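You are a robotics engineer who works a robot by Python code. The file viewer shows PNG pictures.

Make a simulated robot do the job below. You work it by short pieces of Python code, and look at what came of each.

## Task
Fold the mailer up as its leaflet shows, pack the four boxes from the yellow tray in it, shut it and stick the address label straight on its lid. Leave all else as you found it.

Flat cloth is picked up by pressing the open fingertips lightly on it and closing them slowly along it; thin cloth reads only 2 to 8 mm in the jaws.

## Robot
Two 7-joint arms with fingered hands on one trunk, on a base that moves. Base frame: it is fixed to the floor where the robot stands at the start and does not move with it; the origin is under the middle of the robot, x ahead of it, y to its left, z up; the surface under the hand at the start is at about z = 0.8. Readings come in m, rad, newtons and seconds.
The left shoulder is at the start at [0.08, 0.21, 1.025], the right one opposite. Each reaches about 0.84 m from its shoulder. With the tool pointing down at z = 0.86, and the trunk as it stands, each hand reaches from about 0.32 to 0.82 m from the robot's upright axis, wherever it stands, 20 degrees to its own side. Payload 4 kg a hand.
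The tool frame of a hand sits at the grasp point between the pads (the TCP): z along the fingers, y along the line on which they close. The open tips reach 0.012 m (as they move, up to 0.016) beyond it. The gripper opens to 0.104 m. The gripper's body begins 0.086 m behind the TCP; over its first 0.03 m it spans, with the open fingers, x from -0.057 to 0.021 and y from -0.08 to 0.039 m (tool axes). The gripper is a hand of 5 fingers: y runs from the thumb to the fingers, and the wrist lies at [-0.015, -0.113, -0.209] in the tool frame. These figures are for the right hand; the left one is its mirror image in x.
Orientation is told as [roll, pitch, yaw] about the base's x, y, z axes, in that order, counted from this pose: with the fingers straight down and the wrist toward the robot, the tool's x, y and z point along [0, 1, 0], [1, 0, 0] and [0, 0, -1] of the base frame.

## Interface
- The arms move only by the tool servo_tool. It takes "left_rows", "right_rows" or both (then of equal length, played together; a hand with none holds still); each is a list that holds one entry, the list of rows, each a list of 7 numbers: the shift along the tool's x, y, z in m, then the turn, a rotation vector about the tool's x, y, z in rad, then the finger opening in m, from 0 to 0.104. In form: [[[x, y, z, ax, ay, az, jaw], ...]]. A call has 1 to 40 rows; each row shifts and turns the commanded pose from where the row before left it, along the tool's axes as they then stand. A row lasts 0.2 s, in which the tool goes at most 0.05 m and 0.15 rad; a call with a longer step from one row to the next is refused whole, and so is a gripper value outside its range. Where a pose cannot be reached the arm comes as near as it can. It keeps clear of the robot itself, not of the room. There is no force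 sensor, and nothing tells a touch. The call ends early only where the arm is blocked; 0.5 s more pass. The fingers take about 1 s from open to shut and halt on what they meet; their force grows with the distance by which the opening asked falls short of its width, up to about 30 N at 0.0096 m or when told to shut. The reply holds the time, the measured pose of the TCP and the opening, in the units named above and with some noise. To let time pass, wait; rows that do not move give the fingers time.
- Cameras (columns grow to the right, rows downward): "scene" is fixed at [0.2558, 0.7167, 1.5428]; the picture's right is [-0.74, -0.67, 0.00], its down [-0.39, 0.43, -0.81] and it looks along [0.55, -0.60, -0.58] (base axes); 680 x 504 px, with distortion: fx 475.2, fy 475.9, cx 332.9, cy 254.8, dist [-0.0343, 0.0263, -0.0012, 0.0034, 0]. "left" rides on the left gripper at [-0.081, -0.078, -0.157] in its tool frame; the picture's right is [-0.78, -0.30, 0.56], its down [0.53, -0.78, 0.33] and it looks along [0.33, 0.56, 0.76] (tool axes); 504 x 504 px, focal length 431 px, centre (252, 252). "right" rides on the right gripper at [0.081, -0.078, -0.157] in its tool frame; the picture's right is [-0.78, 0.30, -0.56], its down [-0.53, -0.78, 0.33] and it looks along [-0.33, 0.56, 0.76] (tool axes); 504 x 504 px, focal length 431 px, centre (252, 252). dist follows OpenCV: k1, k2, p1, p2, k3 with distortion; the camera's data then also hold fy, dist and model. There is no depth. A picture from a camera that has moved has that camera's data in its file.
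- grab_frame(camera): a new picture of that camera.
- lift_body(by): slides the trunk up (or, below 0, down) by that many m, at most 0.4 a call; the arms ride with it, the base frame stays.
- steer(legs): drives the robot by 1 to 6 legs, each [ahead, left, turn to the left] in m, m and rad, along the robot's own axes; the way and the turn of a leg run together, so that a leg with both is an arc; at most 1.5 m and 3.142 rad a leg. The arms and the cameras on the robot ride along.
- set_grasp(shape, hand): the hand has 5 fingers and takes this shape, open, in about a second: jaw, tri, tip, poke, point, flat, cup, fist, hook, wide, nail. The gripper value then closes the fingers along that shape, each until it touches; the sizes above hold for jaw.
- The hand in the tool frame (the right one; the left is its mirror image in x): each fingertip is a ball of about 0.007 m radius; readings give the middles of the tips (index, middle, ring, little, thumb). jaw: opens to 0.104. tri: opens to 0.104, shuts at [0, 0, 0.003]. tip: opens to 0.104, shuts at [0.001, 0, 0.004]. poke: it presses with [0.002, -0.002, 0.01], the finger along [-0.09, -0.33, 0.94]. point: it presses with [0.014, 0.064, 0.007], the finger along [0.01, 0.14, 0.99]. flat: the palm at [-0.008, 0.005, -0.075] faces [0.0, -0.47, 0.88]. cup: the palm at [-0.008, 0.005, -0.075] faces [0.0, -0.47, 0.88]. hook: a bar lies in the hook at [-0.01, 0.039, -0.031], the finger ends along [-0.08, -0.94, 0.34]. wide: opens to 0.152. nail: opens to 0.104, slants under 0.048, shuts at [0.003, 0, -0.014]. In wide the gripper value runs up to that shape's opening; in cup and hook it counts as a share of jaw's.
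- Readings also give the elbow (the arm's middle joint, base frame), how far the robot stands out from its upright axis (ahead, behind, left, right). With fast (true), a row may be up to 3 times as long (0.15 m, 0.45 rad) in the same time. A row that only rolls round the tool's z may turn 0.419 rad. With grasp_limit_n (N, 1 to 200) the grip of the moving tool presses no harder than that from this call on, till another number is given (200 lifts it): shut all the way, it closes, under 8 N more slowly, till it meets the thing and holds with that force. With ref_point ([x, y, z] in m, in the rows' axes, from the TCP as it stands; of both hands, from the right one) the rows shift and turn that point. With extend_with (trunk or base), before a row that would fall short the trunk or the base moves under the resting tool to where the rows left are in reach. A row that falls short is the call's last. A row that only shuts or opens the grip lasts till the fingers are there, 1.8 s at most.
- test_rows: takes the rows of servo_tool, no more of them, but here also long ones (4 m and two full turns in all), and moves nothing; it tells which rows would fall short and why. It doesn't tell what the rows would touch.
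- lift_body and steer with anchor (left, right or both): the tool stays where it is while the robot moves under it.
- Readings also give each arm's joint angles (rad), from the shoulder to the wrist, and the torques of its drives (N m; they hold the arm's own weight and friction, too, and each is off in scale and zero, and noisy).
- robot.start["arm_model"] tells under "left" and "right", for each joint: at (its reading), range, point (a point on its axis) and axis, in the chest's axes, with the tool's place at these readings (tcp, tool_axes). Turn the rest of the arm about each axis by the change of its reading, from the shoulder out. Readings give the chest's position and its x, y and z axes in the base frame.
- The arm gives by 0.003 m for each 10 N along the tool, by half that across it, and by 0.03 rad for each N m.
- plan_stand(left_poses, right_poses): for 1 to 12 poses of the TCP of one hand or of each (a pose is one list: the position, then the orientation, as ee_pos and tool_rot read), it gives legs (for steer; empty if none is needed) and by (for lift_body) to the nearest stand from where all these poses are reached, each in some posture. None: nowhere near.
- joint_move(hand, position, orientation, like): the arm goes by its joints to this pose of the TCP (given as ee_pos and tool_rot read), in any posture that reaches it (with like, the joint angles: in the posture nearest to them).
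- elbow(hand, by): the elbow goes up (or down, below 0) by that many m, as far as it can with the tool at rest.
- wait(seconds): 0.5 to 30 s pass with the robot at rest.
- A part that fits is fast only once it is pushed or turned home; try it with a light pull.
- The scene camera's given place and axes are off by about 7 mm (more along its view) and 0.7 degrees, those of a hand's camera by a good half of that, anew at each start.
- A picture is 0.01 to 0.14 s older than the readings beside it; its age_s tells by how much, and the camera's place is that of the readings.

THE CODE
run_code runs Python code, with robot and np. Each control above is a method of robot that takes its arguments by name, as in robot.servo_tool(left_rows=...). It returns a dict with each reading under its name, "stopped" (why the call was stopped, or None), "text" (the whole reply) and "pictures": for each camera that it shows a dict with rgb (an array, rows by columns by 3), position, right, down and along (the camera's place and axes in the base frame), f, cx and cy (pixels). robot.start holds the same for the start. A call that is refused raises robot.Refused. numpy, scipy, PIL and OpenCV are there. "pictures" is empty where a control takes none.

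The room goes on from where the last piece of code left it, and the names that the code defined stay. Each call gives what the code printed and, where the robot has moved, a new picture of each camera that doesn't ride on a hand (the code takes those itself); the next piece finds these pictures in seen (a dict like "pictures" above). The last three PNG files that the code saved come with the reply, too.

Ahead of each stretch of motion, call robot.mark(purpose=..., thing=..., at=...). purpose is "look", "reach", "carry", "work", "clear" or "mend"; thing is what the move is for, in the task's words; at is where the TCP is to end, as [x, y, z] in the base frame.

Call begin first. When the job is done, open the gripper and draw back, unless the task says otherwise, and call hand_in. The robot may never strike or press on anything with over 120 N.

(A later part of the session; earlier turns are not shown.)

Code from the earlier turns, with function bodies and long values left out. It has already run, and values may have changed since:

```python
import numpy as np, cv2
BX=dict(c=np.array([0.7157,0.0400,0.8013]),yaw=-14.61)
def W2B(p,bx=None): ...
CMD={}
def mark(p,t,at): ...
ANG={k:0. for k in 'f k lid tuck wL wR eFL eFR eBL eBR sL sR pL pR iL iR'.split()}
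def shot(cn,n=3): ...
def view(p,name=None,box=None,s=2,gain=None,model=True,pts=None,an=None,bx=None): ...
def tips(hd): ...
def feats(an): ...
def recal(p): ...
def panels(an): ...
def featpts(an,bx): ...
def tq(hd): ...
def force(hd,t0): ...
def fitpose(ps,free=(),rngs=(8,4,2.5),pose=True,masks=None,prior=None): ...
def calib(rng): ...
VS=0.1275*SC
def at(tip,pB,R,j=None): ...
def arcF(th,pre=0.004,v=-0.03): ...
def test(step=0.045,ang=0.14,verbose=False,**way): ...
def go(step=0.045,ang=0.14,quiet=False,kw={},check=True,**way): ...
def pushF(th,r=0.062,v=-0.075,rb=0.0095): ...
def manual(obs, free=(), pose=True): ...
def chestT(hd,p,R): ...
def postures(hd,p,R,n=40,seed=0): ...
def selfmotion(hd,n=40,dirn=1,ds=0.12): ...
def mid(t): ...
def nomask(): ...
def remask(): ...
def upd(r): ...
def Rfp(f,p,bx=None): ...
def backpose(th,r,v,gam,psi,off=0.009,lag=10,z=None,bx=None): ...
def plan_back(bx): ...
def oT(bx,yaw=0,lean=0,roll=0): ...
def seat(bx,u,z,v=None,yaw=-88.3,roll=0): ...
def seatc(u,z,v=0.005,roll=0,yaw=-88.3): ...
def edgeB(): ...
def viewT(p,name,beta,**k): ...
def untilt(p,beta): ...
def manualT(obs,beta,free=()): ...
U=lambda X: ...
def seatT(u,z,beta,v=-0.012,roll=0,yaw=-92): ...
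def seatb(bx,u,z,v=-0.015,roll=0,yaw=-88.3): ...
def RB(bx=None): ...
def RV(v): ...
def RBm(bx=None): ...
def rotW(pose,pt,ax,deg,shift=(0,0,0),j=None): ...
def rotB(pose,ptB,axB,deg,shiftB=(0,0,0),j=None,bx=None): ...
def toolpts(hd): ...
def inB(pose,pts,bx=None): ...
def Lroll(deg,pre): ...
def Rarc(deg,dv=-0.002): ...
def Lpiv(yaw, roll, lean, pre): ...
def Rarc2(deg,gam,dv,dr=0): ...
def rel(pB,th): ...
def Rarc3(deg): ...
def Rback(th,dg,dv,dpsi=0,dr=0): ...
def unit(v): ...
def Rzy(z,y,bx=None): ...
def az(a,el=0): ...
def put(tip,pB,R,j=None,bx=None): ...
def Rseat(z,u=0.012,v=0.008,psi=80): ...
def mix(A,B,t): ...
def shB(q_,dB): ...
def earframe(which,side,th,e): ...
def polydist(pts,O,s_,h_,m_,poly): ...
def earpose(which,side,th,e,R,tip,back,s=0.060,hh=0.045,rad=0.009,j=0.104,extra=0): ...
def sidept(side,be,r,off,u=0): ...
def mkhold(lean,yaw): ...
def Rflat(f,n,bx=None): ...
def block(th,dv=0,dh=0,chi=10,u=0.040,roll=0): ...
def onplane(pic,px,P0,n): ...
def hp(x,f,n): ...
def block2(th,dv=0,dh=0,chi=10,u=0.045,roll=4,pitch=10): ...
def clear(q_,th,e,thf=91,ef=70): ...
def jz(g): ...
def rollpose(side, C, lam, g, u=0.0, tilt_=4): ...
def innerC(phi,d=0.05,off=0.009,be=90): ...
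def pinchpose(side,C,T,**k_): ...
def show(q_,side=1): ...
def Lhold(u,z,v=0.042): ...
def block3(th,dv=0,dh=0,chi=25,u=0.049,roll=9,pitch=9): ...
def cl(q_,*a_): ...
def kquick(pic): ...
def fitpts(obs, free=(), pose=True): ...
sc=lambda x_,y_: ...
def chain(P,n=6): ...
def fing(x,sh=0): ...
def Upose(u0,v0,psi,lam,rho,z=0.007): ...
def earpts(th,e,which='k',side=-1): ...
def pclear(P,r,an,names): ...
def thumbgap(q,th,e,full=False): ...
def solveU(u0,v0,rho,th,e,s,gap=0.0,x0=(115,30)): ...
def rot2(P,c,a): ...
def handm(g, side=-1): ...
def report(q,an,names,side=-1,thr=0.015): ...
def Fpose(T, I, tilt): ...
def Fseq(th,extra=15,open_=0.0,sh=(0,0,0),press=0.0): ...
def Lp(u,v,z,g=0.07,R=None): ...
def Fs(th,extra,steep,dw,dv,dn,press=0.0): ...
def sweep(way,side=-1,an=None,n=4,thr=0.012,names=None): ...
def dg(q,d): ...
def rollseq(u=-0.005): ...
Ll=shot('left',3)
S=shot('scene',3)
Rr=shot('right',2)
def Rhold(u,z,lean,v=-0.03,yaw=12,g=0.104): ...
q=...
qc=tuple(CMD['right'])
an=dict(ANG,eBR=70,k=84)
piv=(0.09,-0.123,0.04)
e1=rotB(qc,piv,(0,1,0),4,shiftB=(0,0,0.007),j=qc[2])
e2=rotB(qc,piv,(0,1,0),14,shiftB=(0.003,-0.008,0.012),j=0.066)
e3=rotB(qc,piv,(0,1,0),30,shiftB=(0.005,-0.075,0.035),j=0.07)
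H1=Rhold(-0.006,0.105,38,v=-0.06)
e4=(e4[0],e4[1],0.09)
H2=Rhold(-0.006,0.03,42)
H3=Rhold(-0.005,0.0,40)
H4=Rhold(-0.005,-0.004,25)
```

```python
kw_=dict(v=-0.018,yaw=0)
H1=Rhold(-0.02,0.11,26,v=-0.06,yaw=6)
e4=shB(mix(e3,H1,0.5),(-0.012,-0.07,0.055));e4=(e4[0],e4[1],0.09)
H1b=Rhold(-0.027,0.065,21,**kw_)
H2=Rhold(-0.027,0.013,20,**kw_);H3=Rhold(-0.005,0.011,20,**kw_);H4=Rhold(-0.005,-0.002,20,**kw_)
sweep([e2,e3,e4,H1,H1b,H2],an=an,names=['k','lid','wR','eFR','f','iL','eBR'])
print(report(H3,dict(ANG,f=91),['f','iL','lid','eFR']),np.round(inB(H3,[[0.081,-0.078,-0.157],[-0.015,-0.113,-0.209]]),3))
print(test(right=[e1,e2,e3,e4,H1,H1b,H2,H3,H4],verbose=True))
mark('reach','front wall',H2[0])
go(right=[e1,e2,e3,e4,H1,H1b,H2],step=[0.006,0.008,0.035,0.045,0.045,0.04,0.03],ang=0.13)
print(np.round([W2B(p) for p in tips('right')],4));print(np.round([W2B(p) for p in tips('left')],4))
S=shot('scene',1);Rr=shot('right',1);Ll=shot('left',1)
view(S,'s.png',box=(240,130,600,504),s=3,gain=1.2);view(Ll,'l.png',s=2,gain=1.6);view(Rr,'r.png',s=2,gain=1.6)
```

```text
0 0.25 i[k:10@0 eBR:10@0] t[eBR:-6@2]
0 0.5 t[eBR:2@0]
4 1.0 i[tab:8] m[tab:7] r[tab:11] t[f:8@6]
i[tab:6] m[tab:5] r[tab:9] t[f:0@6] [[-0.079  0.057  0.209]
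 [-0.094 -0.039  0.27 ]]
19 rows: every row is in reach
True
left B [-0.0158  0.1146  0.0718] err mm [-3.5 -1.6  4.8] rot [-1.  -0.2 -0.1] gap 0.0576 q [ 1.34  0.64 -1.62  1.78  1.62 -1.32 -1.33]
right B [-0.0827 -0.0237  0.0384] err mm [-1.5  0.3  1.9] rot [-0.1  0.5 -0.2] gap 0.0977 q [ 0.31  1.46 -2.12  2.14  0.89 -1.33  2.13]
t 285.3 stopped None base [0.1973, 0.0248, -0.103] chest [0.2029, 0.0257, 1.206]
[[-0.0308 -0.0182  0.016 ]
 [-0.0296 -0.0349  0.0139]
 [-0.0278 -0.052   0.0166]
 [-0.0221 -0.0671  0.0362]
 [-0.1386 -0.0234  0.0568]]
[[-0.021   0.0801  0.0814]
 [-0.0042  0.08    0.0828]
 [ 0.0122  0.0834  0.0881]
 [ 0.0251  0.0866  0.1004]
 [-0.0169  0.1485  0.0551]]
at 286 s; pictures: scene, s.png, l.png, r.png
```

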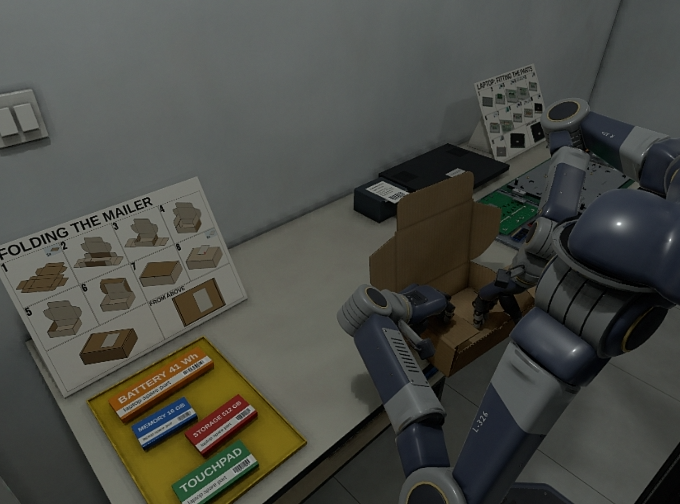

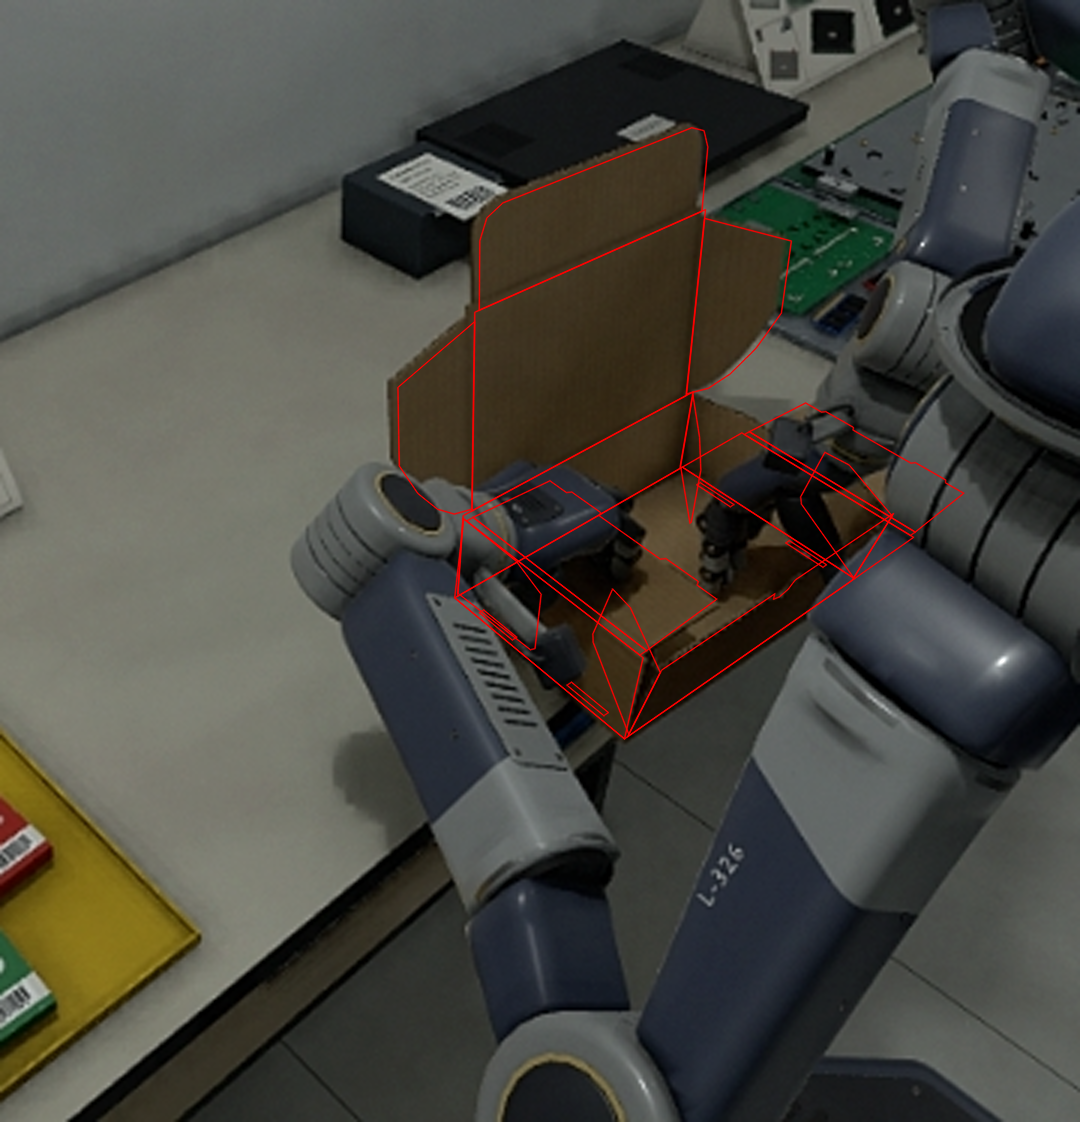

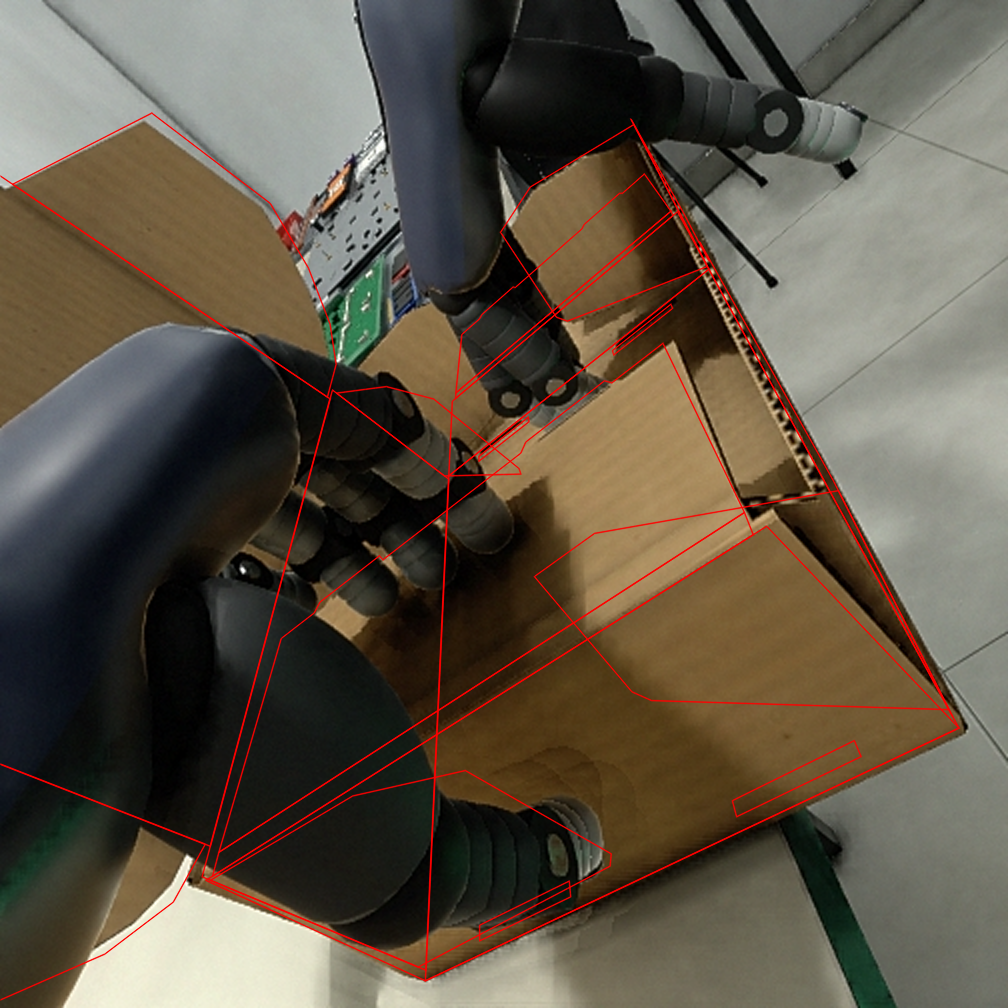

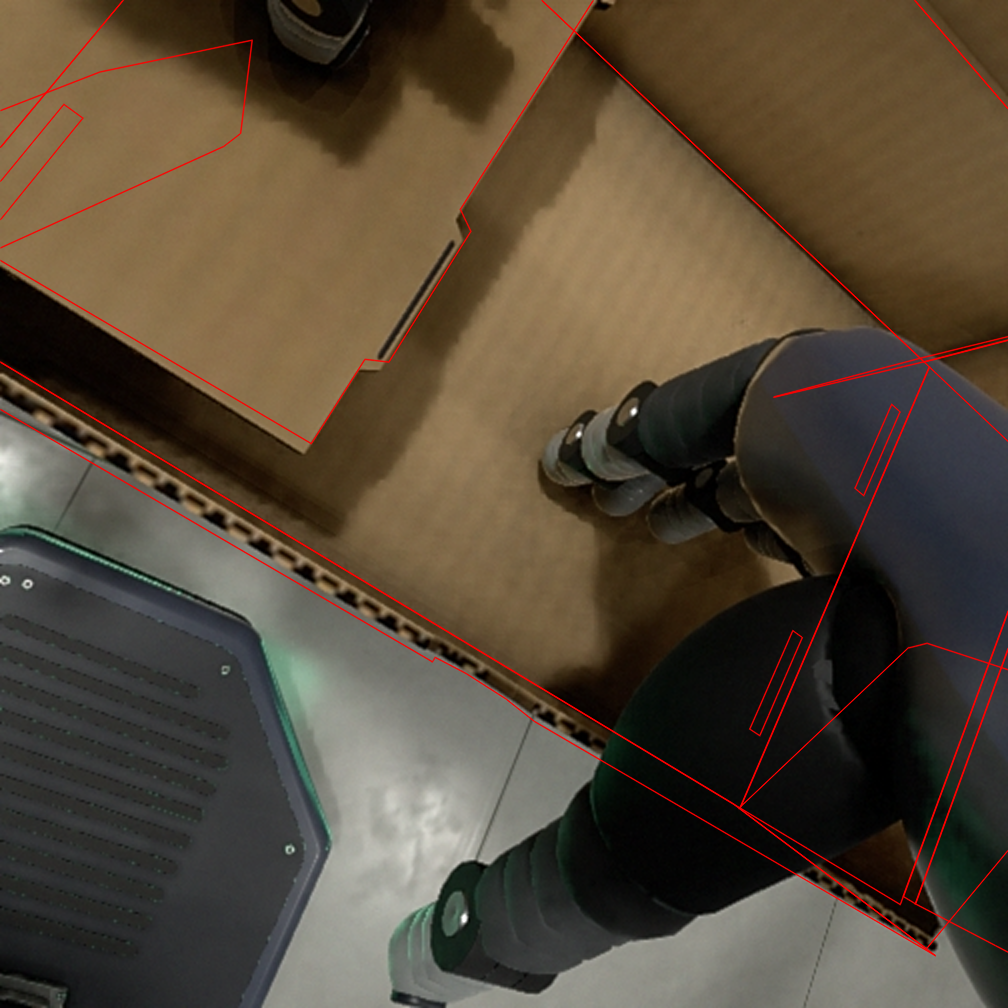

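```python
H3=Rhold(-0.003,0.009,20,**kw_);H4=Rhold(-0.002,-0.002,20,**kw_)
mark('work','front wall',H4[0])
go(right=[H3,H4],step=0.008)
print(np.round([W2B(p) for p in tips('right')],4));print(np.round([W2B(p) for p in tips('left')],4))
S=shot('scene',1);Rr=shot('right',1);Ll=shot('left',1)
ANG.update(f=90,k=86,eBR=70)
view(S,'s.png',box=(240,130,600,504),s=3,gain=1.2);view(Ll,'l.png',s=2,gain=1.6);view(Rr,'r.png',s=2,gain=1.6)
```

```text
left B [-0.0162  0.115   0.0715] err mm [-3.9 -1.3  4.5] rot [-1.  -0.3  0. ] gap 0.0568 q [ 1.34  0.64 -1.61  1.79  1.62 -1.32 -1.32]
right B [-0.0551 -0.0246  0.0304] err mm [ 1.1 -0.6  8.9] rot [-0.4 -0.7  0. ] gap 0.1014 q [ 0.34  1.48 -2.13  2.08  0.9  -1.28  2.06]
t 287.6 stopped None base [0.1973, 0.0248, -0.103] chest [0.201, 0.0262, 1.2016]
[[-0.0027 -0.0188  0.0091]
 [-0.002  -0.0367  0.0086]
 [ 0.0004 -0.0526  0.0099]
 [ 0.0058 -0.0676  0.0296]
 [-0.116  -0.0247  0.0523]]
[[-0.0214  0.0804  0.081 ]
 [-0.0041  0.0813  0.083 ]
 [ 0.0117  0.0837  0.0878]
 [ 0.0246  0.087   0.1001]
 [-0.0174  0.1488  0.0548]]
at 288 s; pictures: scene, s.png, l.png, r.png
```

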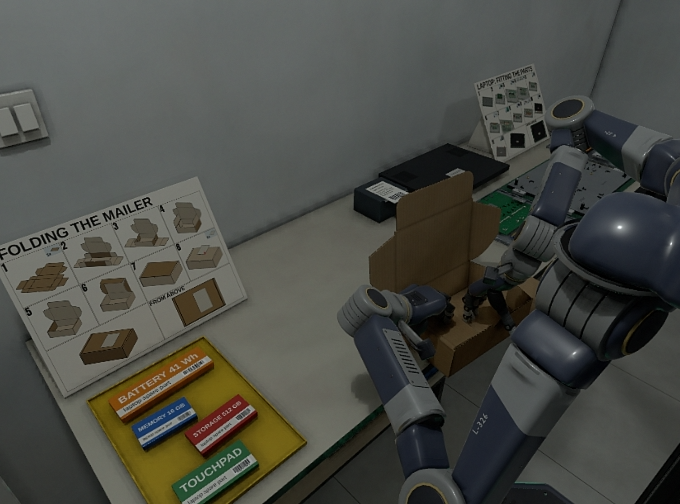

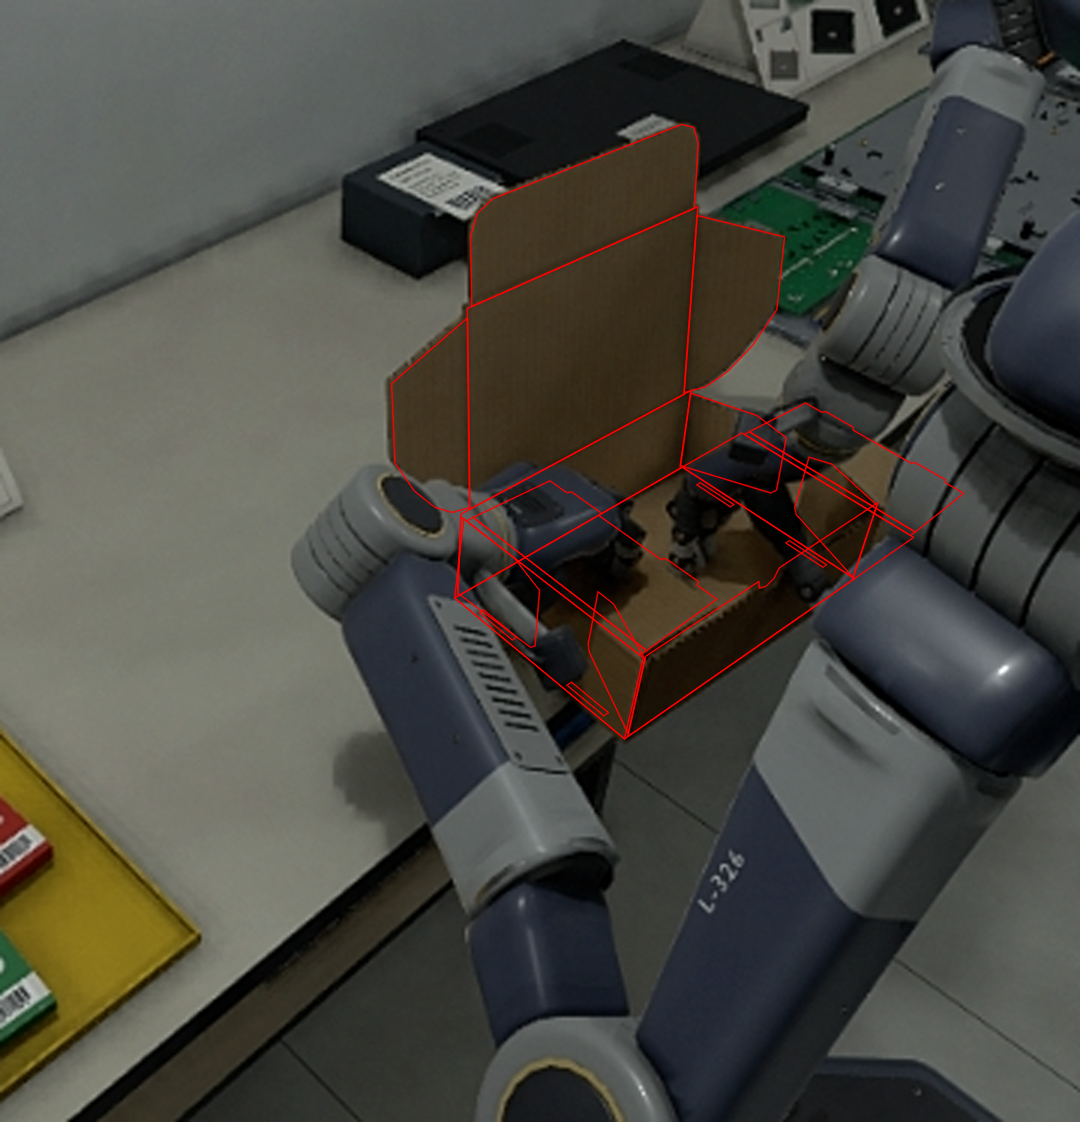

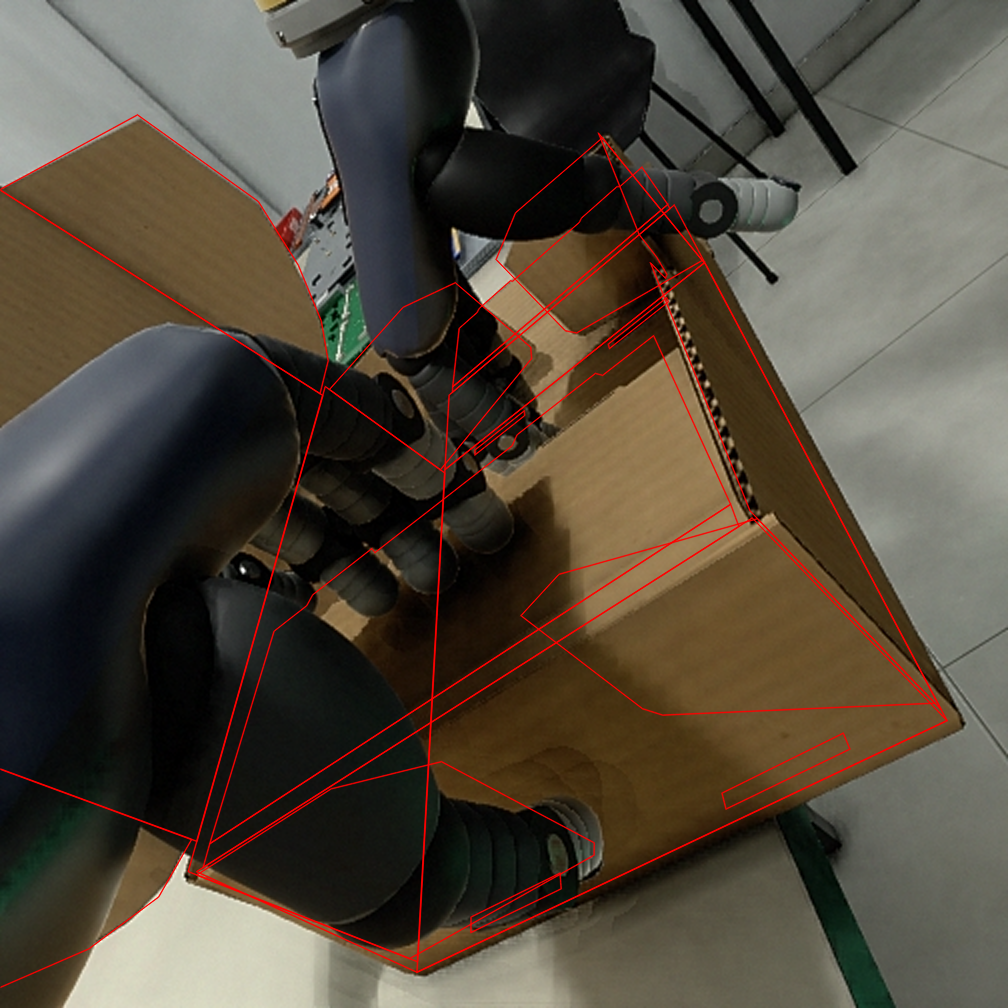

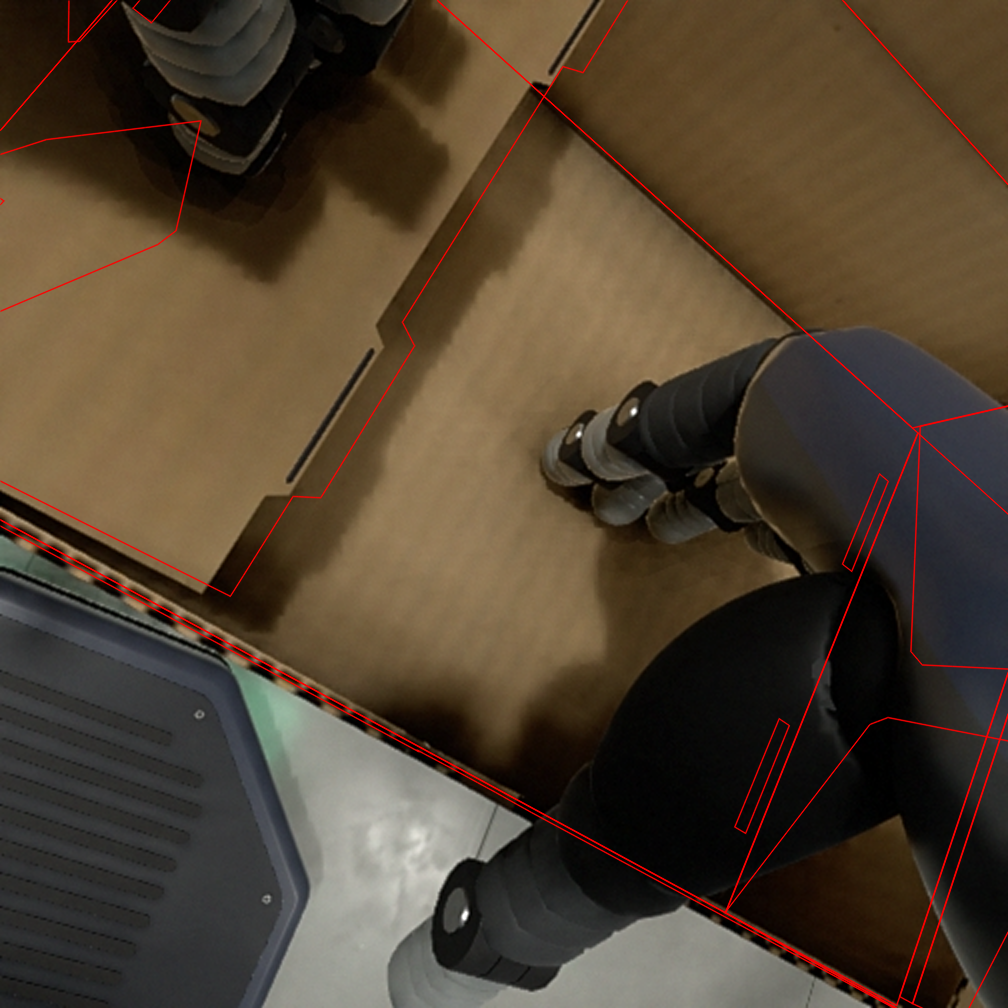

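```python
BX['c']=BX['c']+RBm()@np.array([-0.001,0.0015,0])
def innerC2(phi,d,off):
    p_=np.radians(phi);H=np.array([VS-0.0064,0.076])
    return H+d*np.array([-np.sin(p_),np.cos(p_)])+off*np.array([np.cos(p_),np.sin(p_)])
Wn=[pinchpose(1,innerC2(p,d,0.006),(tv,tz),u=-0.001) for p,d,tv,tz in ((105,.043,0.143,0.05),(120,.044,0.140,0.043))]
for q in Wn: show(q)
mark('work','left inner side wall',Wn[-1][0])
go(left=Wn,step=0.006,ang=0.06)
print(np.round([W2B(p) for p in tips('left')],4))
S=shot('scene',1);Rr=shot('right',1);Ll=shot('left',1)
ANG.update(f=91,pL=90,iL=30,sL=90,eFL=90)
view(S,'s.png',box=(240,130,600,504),s=3,gain=1.2);view(Ll,'l.png',s=2,gain=1.6);view(Rr,'r.png',s=2,gain=1.6)
```

```text
0.055 [[-0.001, 0.076, 0.071], [-0.012, 0.143, 0.05], [-0.01, 0.129, 0.14], [-0.012, 0.281, 0.234], [-0.104, 0.23, 0.188]]
0.049 [[-0.001, 0.078, 0.059], [-0.012, 0.14, 0.043], [-0.01, 0.125, 0.132], [-0.012, 0.273, 0.232], [-0.104, 0.224, 0.184]]
left B [-0.0154  0.1108  0.0602] err mm [-2.9  0.4  2.5] rot [-0.6 -0.1  0. ] gap 0.0473 q [ 1.25  0.69 -1.62  1.83  1.51 -1.29 -1.21]
right B [-0.0534 -0.0263  0.0316] err mm [ 1.9 -0.8 10.1] rot [-0.8 -1.3 -0.3] gap 0.0964 q [ 0.33  1.48 -2.13  2.09  0.88 -1.29  2.08]
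t 289.1 stopped None base [0.1973, 0.0248, -0.103] chest [0.2015, 0.0261, 1.2011]
[[-0.0212  0.0793  0.0643]
 [-0.0036  0.0803  0.0654]
 [ 0.0121  0.0813  0.0701]
 [ 0.0261  0.0819  0.0839]
 [-0.0153  0.1402  0.0489]]
at 289 s; pictures: scene, s.png, l.png, r.png
```

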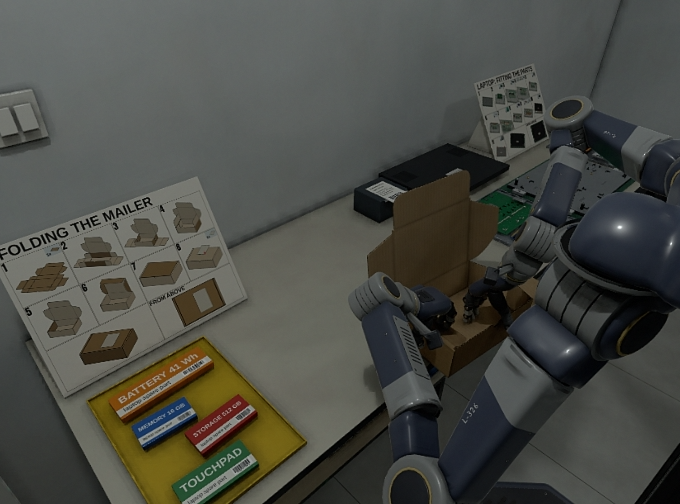

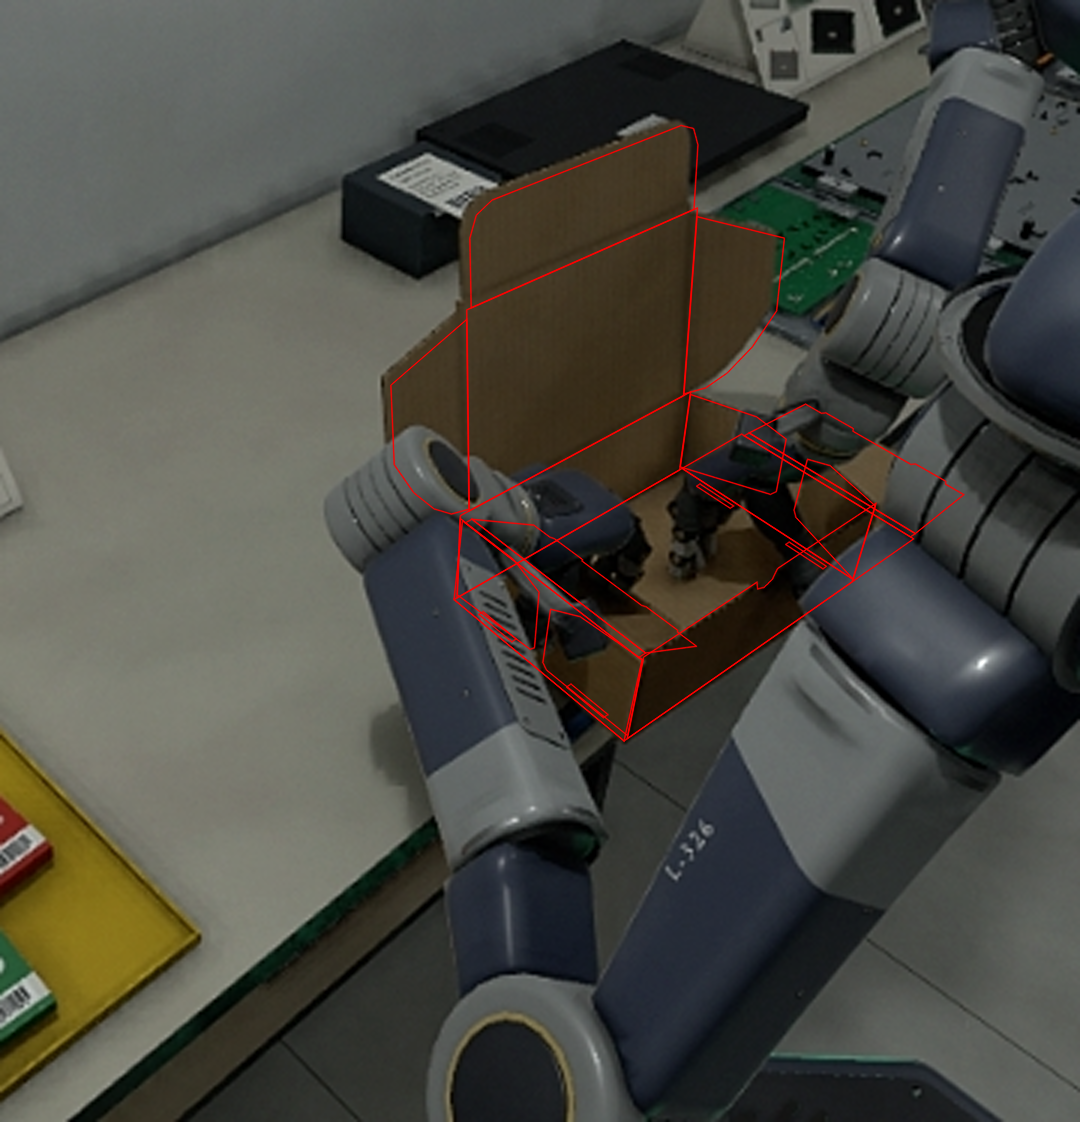

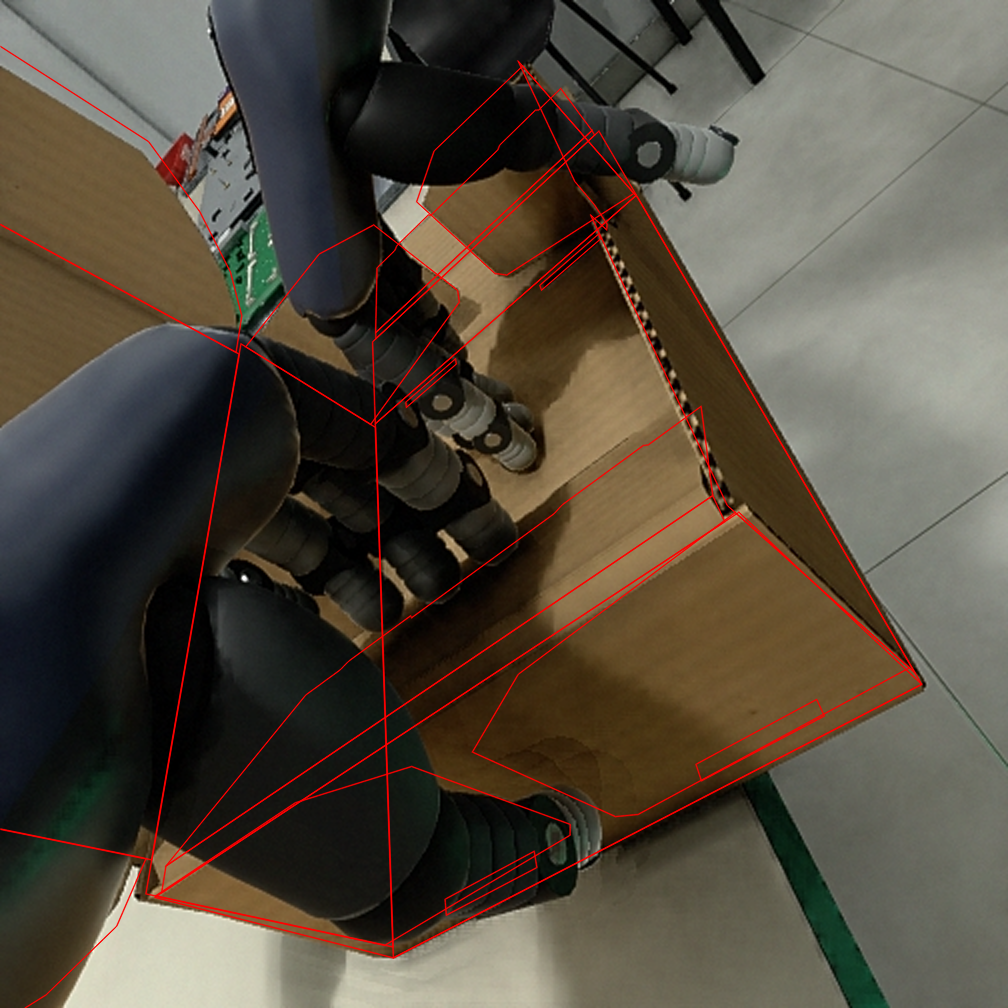

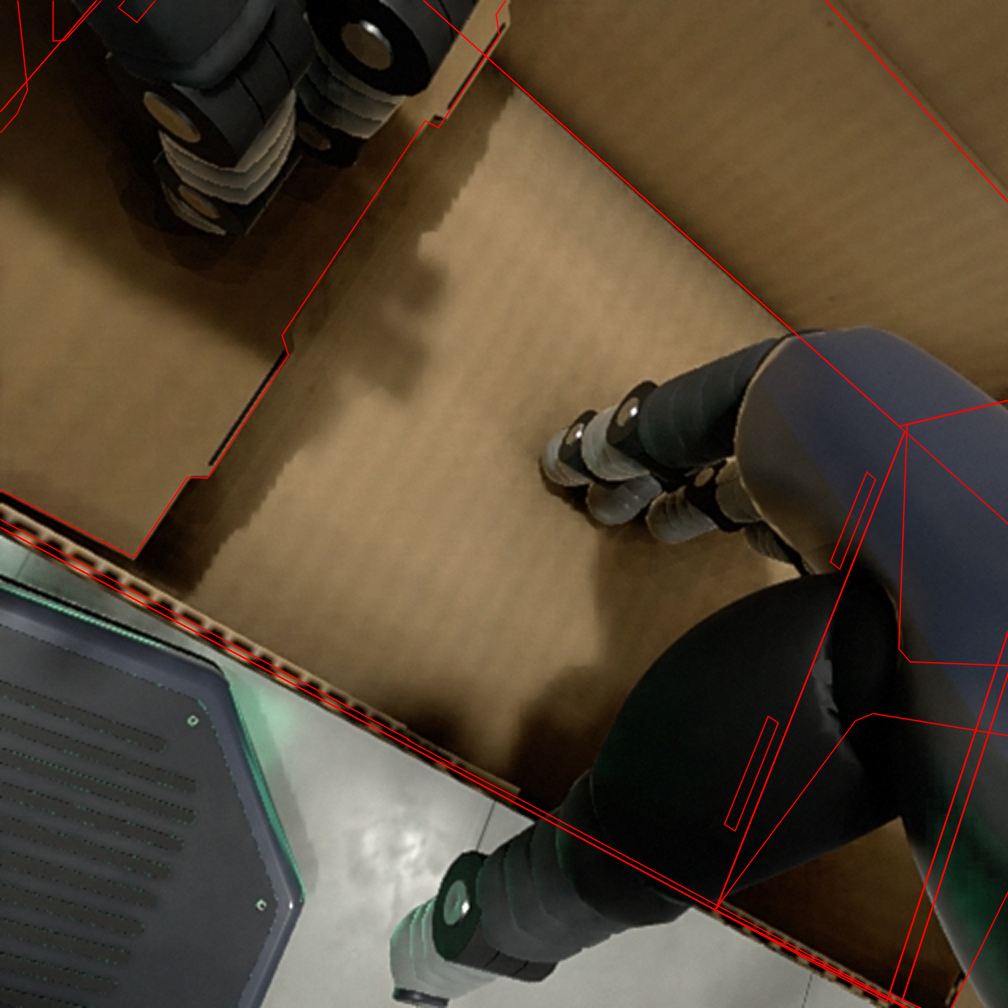

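```python
Wn=[pinchpose(1,innerC2(p,d,0.0065),(tv,tz),u=0.002) for p,d,tv,tz in ((135,.046,0.138,0.037),(150,.048,0.136,0.031),(165,.05,0.135,0.027),(178,.05,0.134,0.026))]
for q in Wn: show(q)
go(left=Wn,step=0.007,ang=0.06)
print(np.round([W2B(p) for p in tips('left')],4))
S=shot('scene',1);Rr=shot('right',1);Ll=shot('left',1)
ANG.update(f=91,pL=90,iL=90,sL=90,k=84)
view(S,'s.png',box=(240,130,600,504),s=3,gain=1.2);view(Ll,'l.png',s=2,gain=1.6);view(Rr,'r.png',s=2,gain=1.6)
```

```text
0.042 [[0.002, 0.082, 0.048], [-0.009, 0.138, 0.037], [-0.007, 0.121, 0.124], [-0.009, 0.263, 0.233], [-0.101, 0.217, 0.182]]
0.032 [[0.002, 0.09, 0.038], [-0.009, 0.136, 0.031], [-0.007, 0.119, 0.116], [-0.009, 0.255, 0.232], [-0.101, 0.212, 0.179]]
0.02 [[0.002, 0.1, 0.029], [-0.009, 0.135, 0.027], [-0.007, 0.118, 0.109], [-0.009, 0.245, 0.235], [-0.101, 0.206, 0.178]]
0.008 [[0.002, 0.111, 0.026], [-0.009, 0.134, 0.026], [-0.007, 0.118, 0.105], [-0.009, 0.237, 0.238], [-0.101, 0.202, 0.18]]
left B [-0.0127  0.114   0.0396] err mm [-3.4 -8.2  9.8] rot [-1.5 -0.4 -0.1] gap 0.041 q [ 1.11  0.77 -1.65  1.85  1.3  -1.26 -1.02]
right B [-0.0567 -0.0257  0.0291] err mm [-1.4 -0.2  7.6] rot [-0.5 -1.4 -0.3] gap 0.0958 q [ 0.33  1.48 -2.13  2.08  0.88 -1.28  2.08]
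t 291.2 stopped None base [0.1973, 0.0247, -0.103] chest [0.1987, 0.0261, 1.203]
[[-0.019   0.084   0.0358]
 [-0.0019  0.0838  0.038 ]
 [ 0.0143  0.0882  0.0421]
 [ 0.0282  0.0885  0.0555]
 [-0.013   0.1373  0.0356]]
at 292 s; pictures: scene, s.png, l.png, r.png
```

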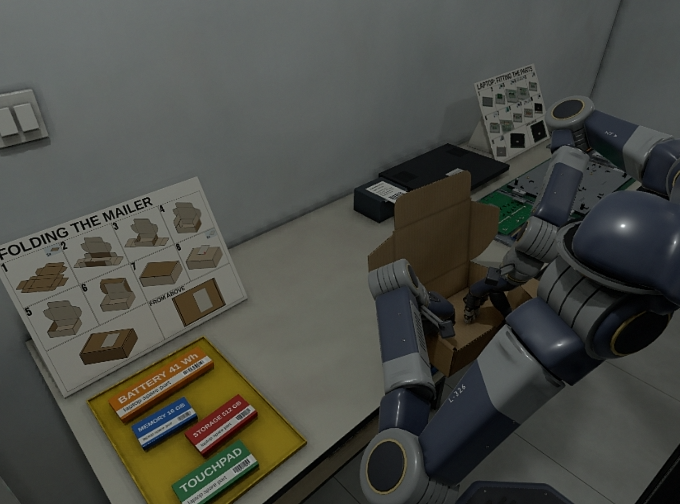

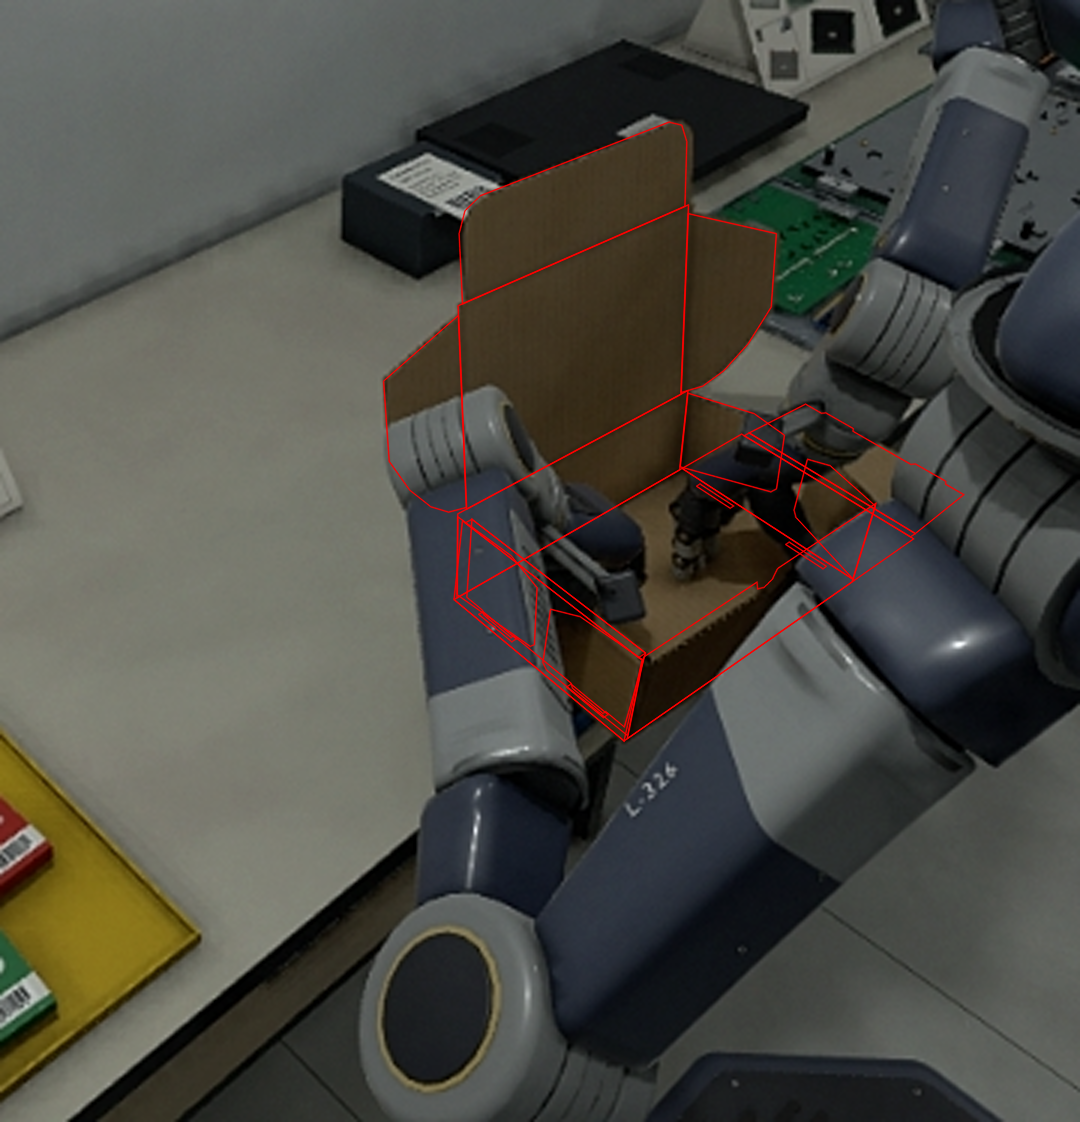

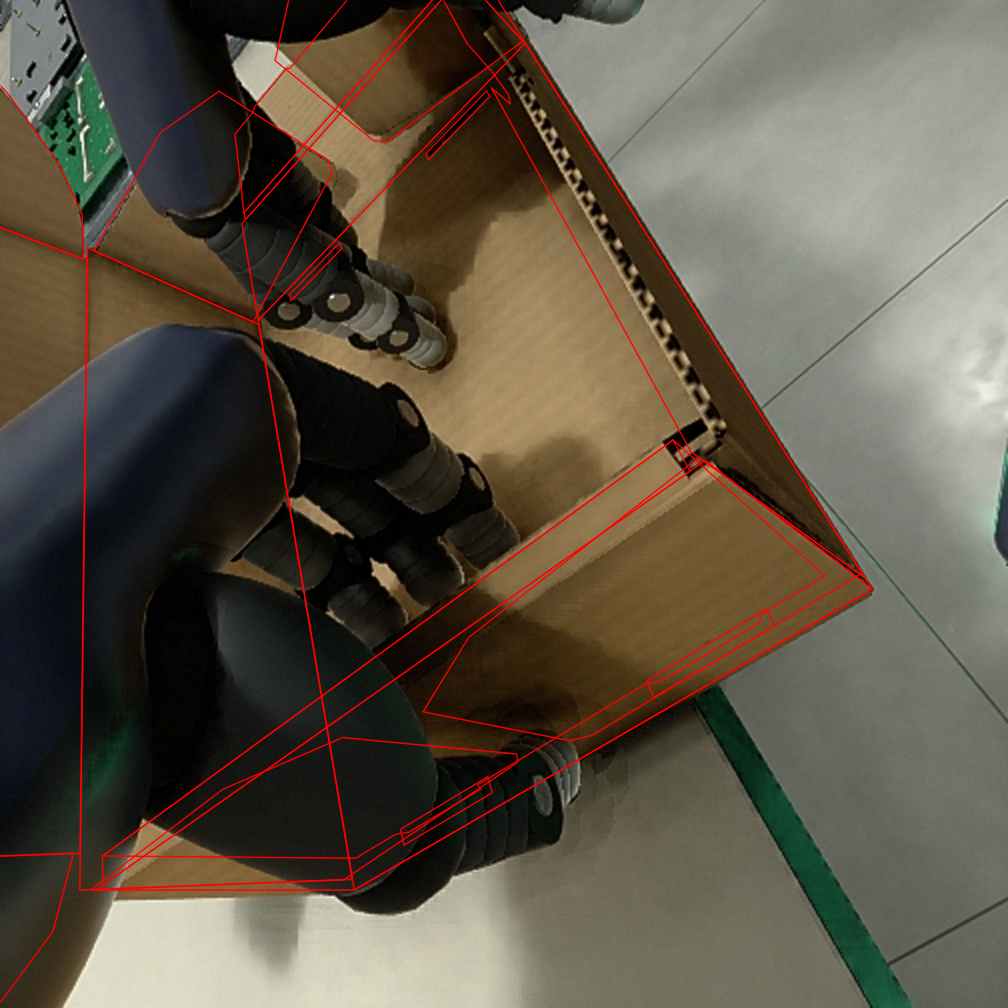

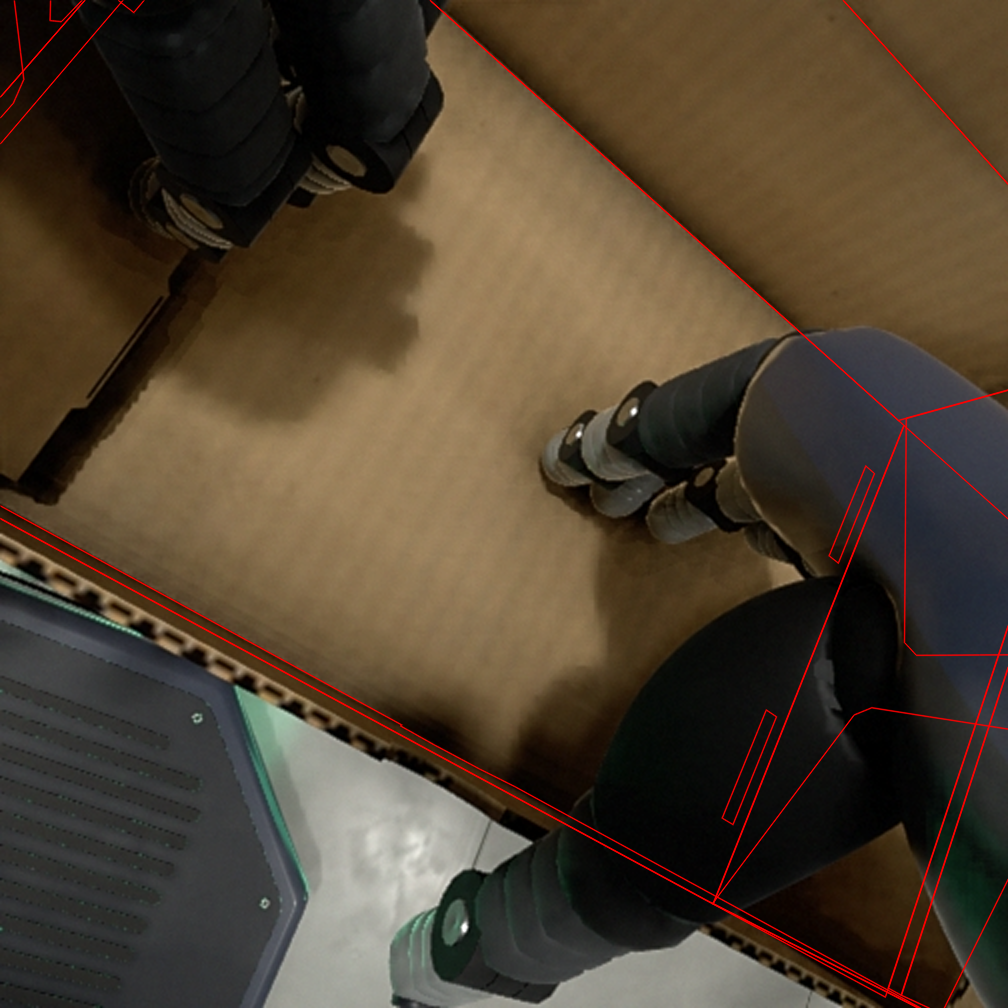

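```python
Ll=shot('left',3);Rr=shot('right',3)
view(Ll,'l0.png',box=(260,170,440,320),s=7,model=False,gain=1.9)
view(Rr,'r0.png',box=(0,80,180,300),s=5,model=False,gain=2.6)
ANG.update(pL=110,iL=38,f=86)
obs=[(Rr,'iL',1,(10,241)),(Rr,'iL',3,(44,204)),(Rr,'iL',4,(84,149)),(Ll,'sL',1,(356,232)),(Ll,'iL',0,(333,222)),(Ll,'f',7,(361,213))]
fitpts(obs,free=('sL','f','iL','pL'),pose=False)
print(np.round(panels(ANG)['iL'][[0,1,3]],4))
```

```text
{'c': array([ 0.5538, -0.0443,  0.8022]), 'yaw': -11.4} {'sL': np.float64(88.6), 'f': np.float64(86.5), 'iL': np.float64(91.8), 'pL': np.float64(53.1)} [-1.  -0.1  0.   0.7  0.7 -0.2 -1.9  1.5  0.1 -0.6 -0.1 -0.1]
[[-0.079   0.1226  0.08  ]
 [-0.0755  0.0795  0.0216]
 [-0.0572  0.0774  0.0189]]
at 294 s; pictures: l0.png, r0.png
```

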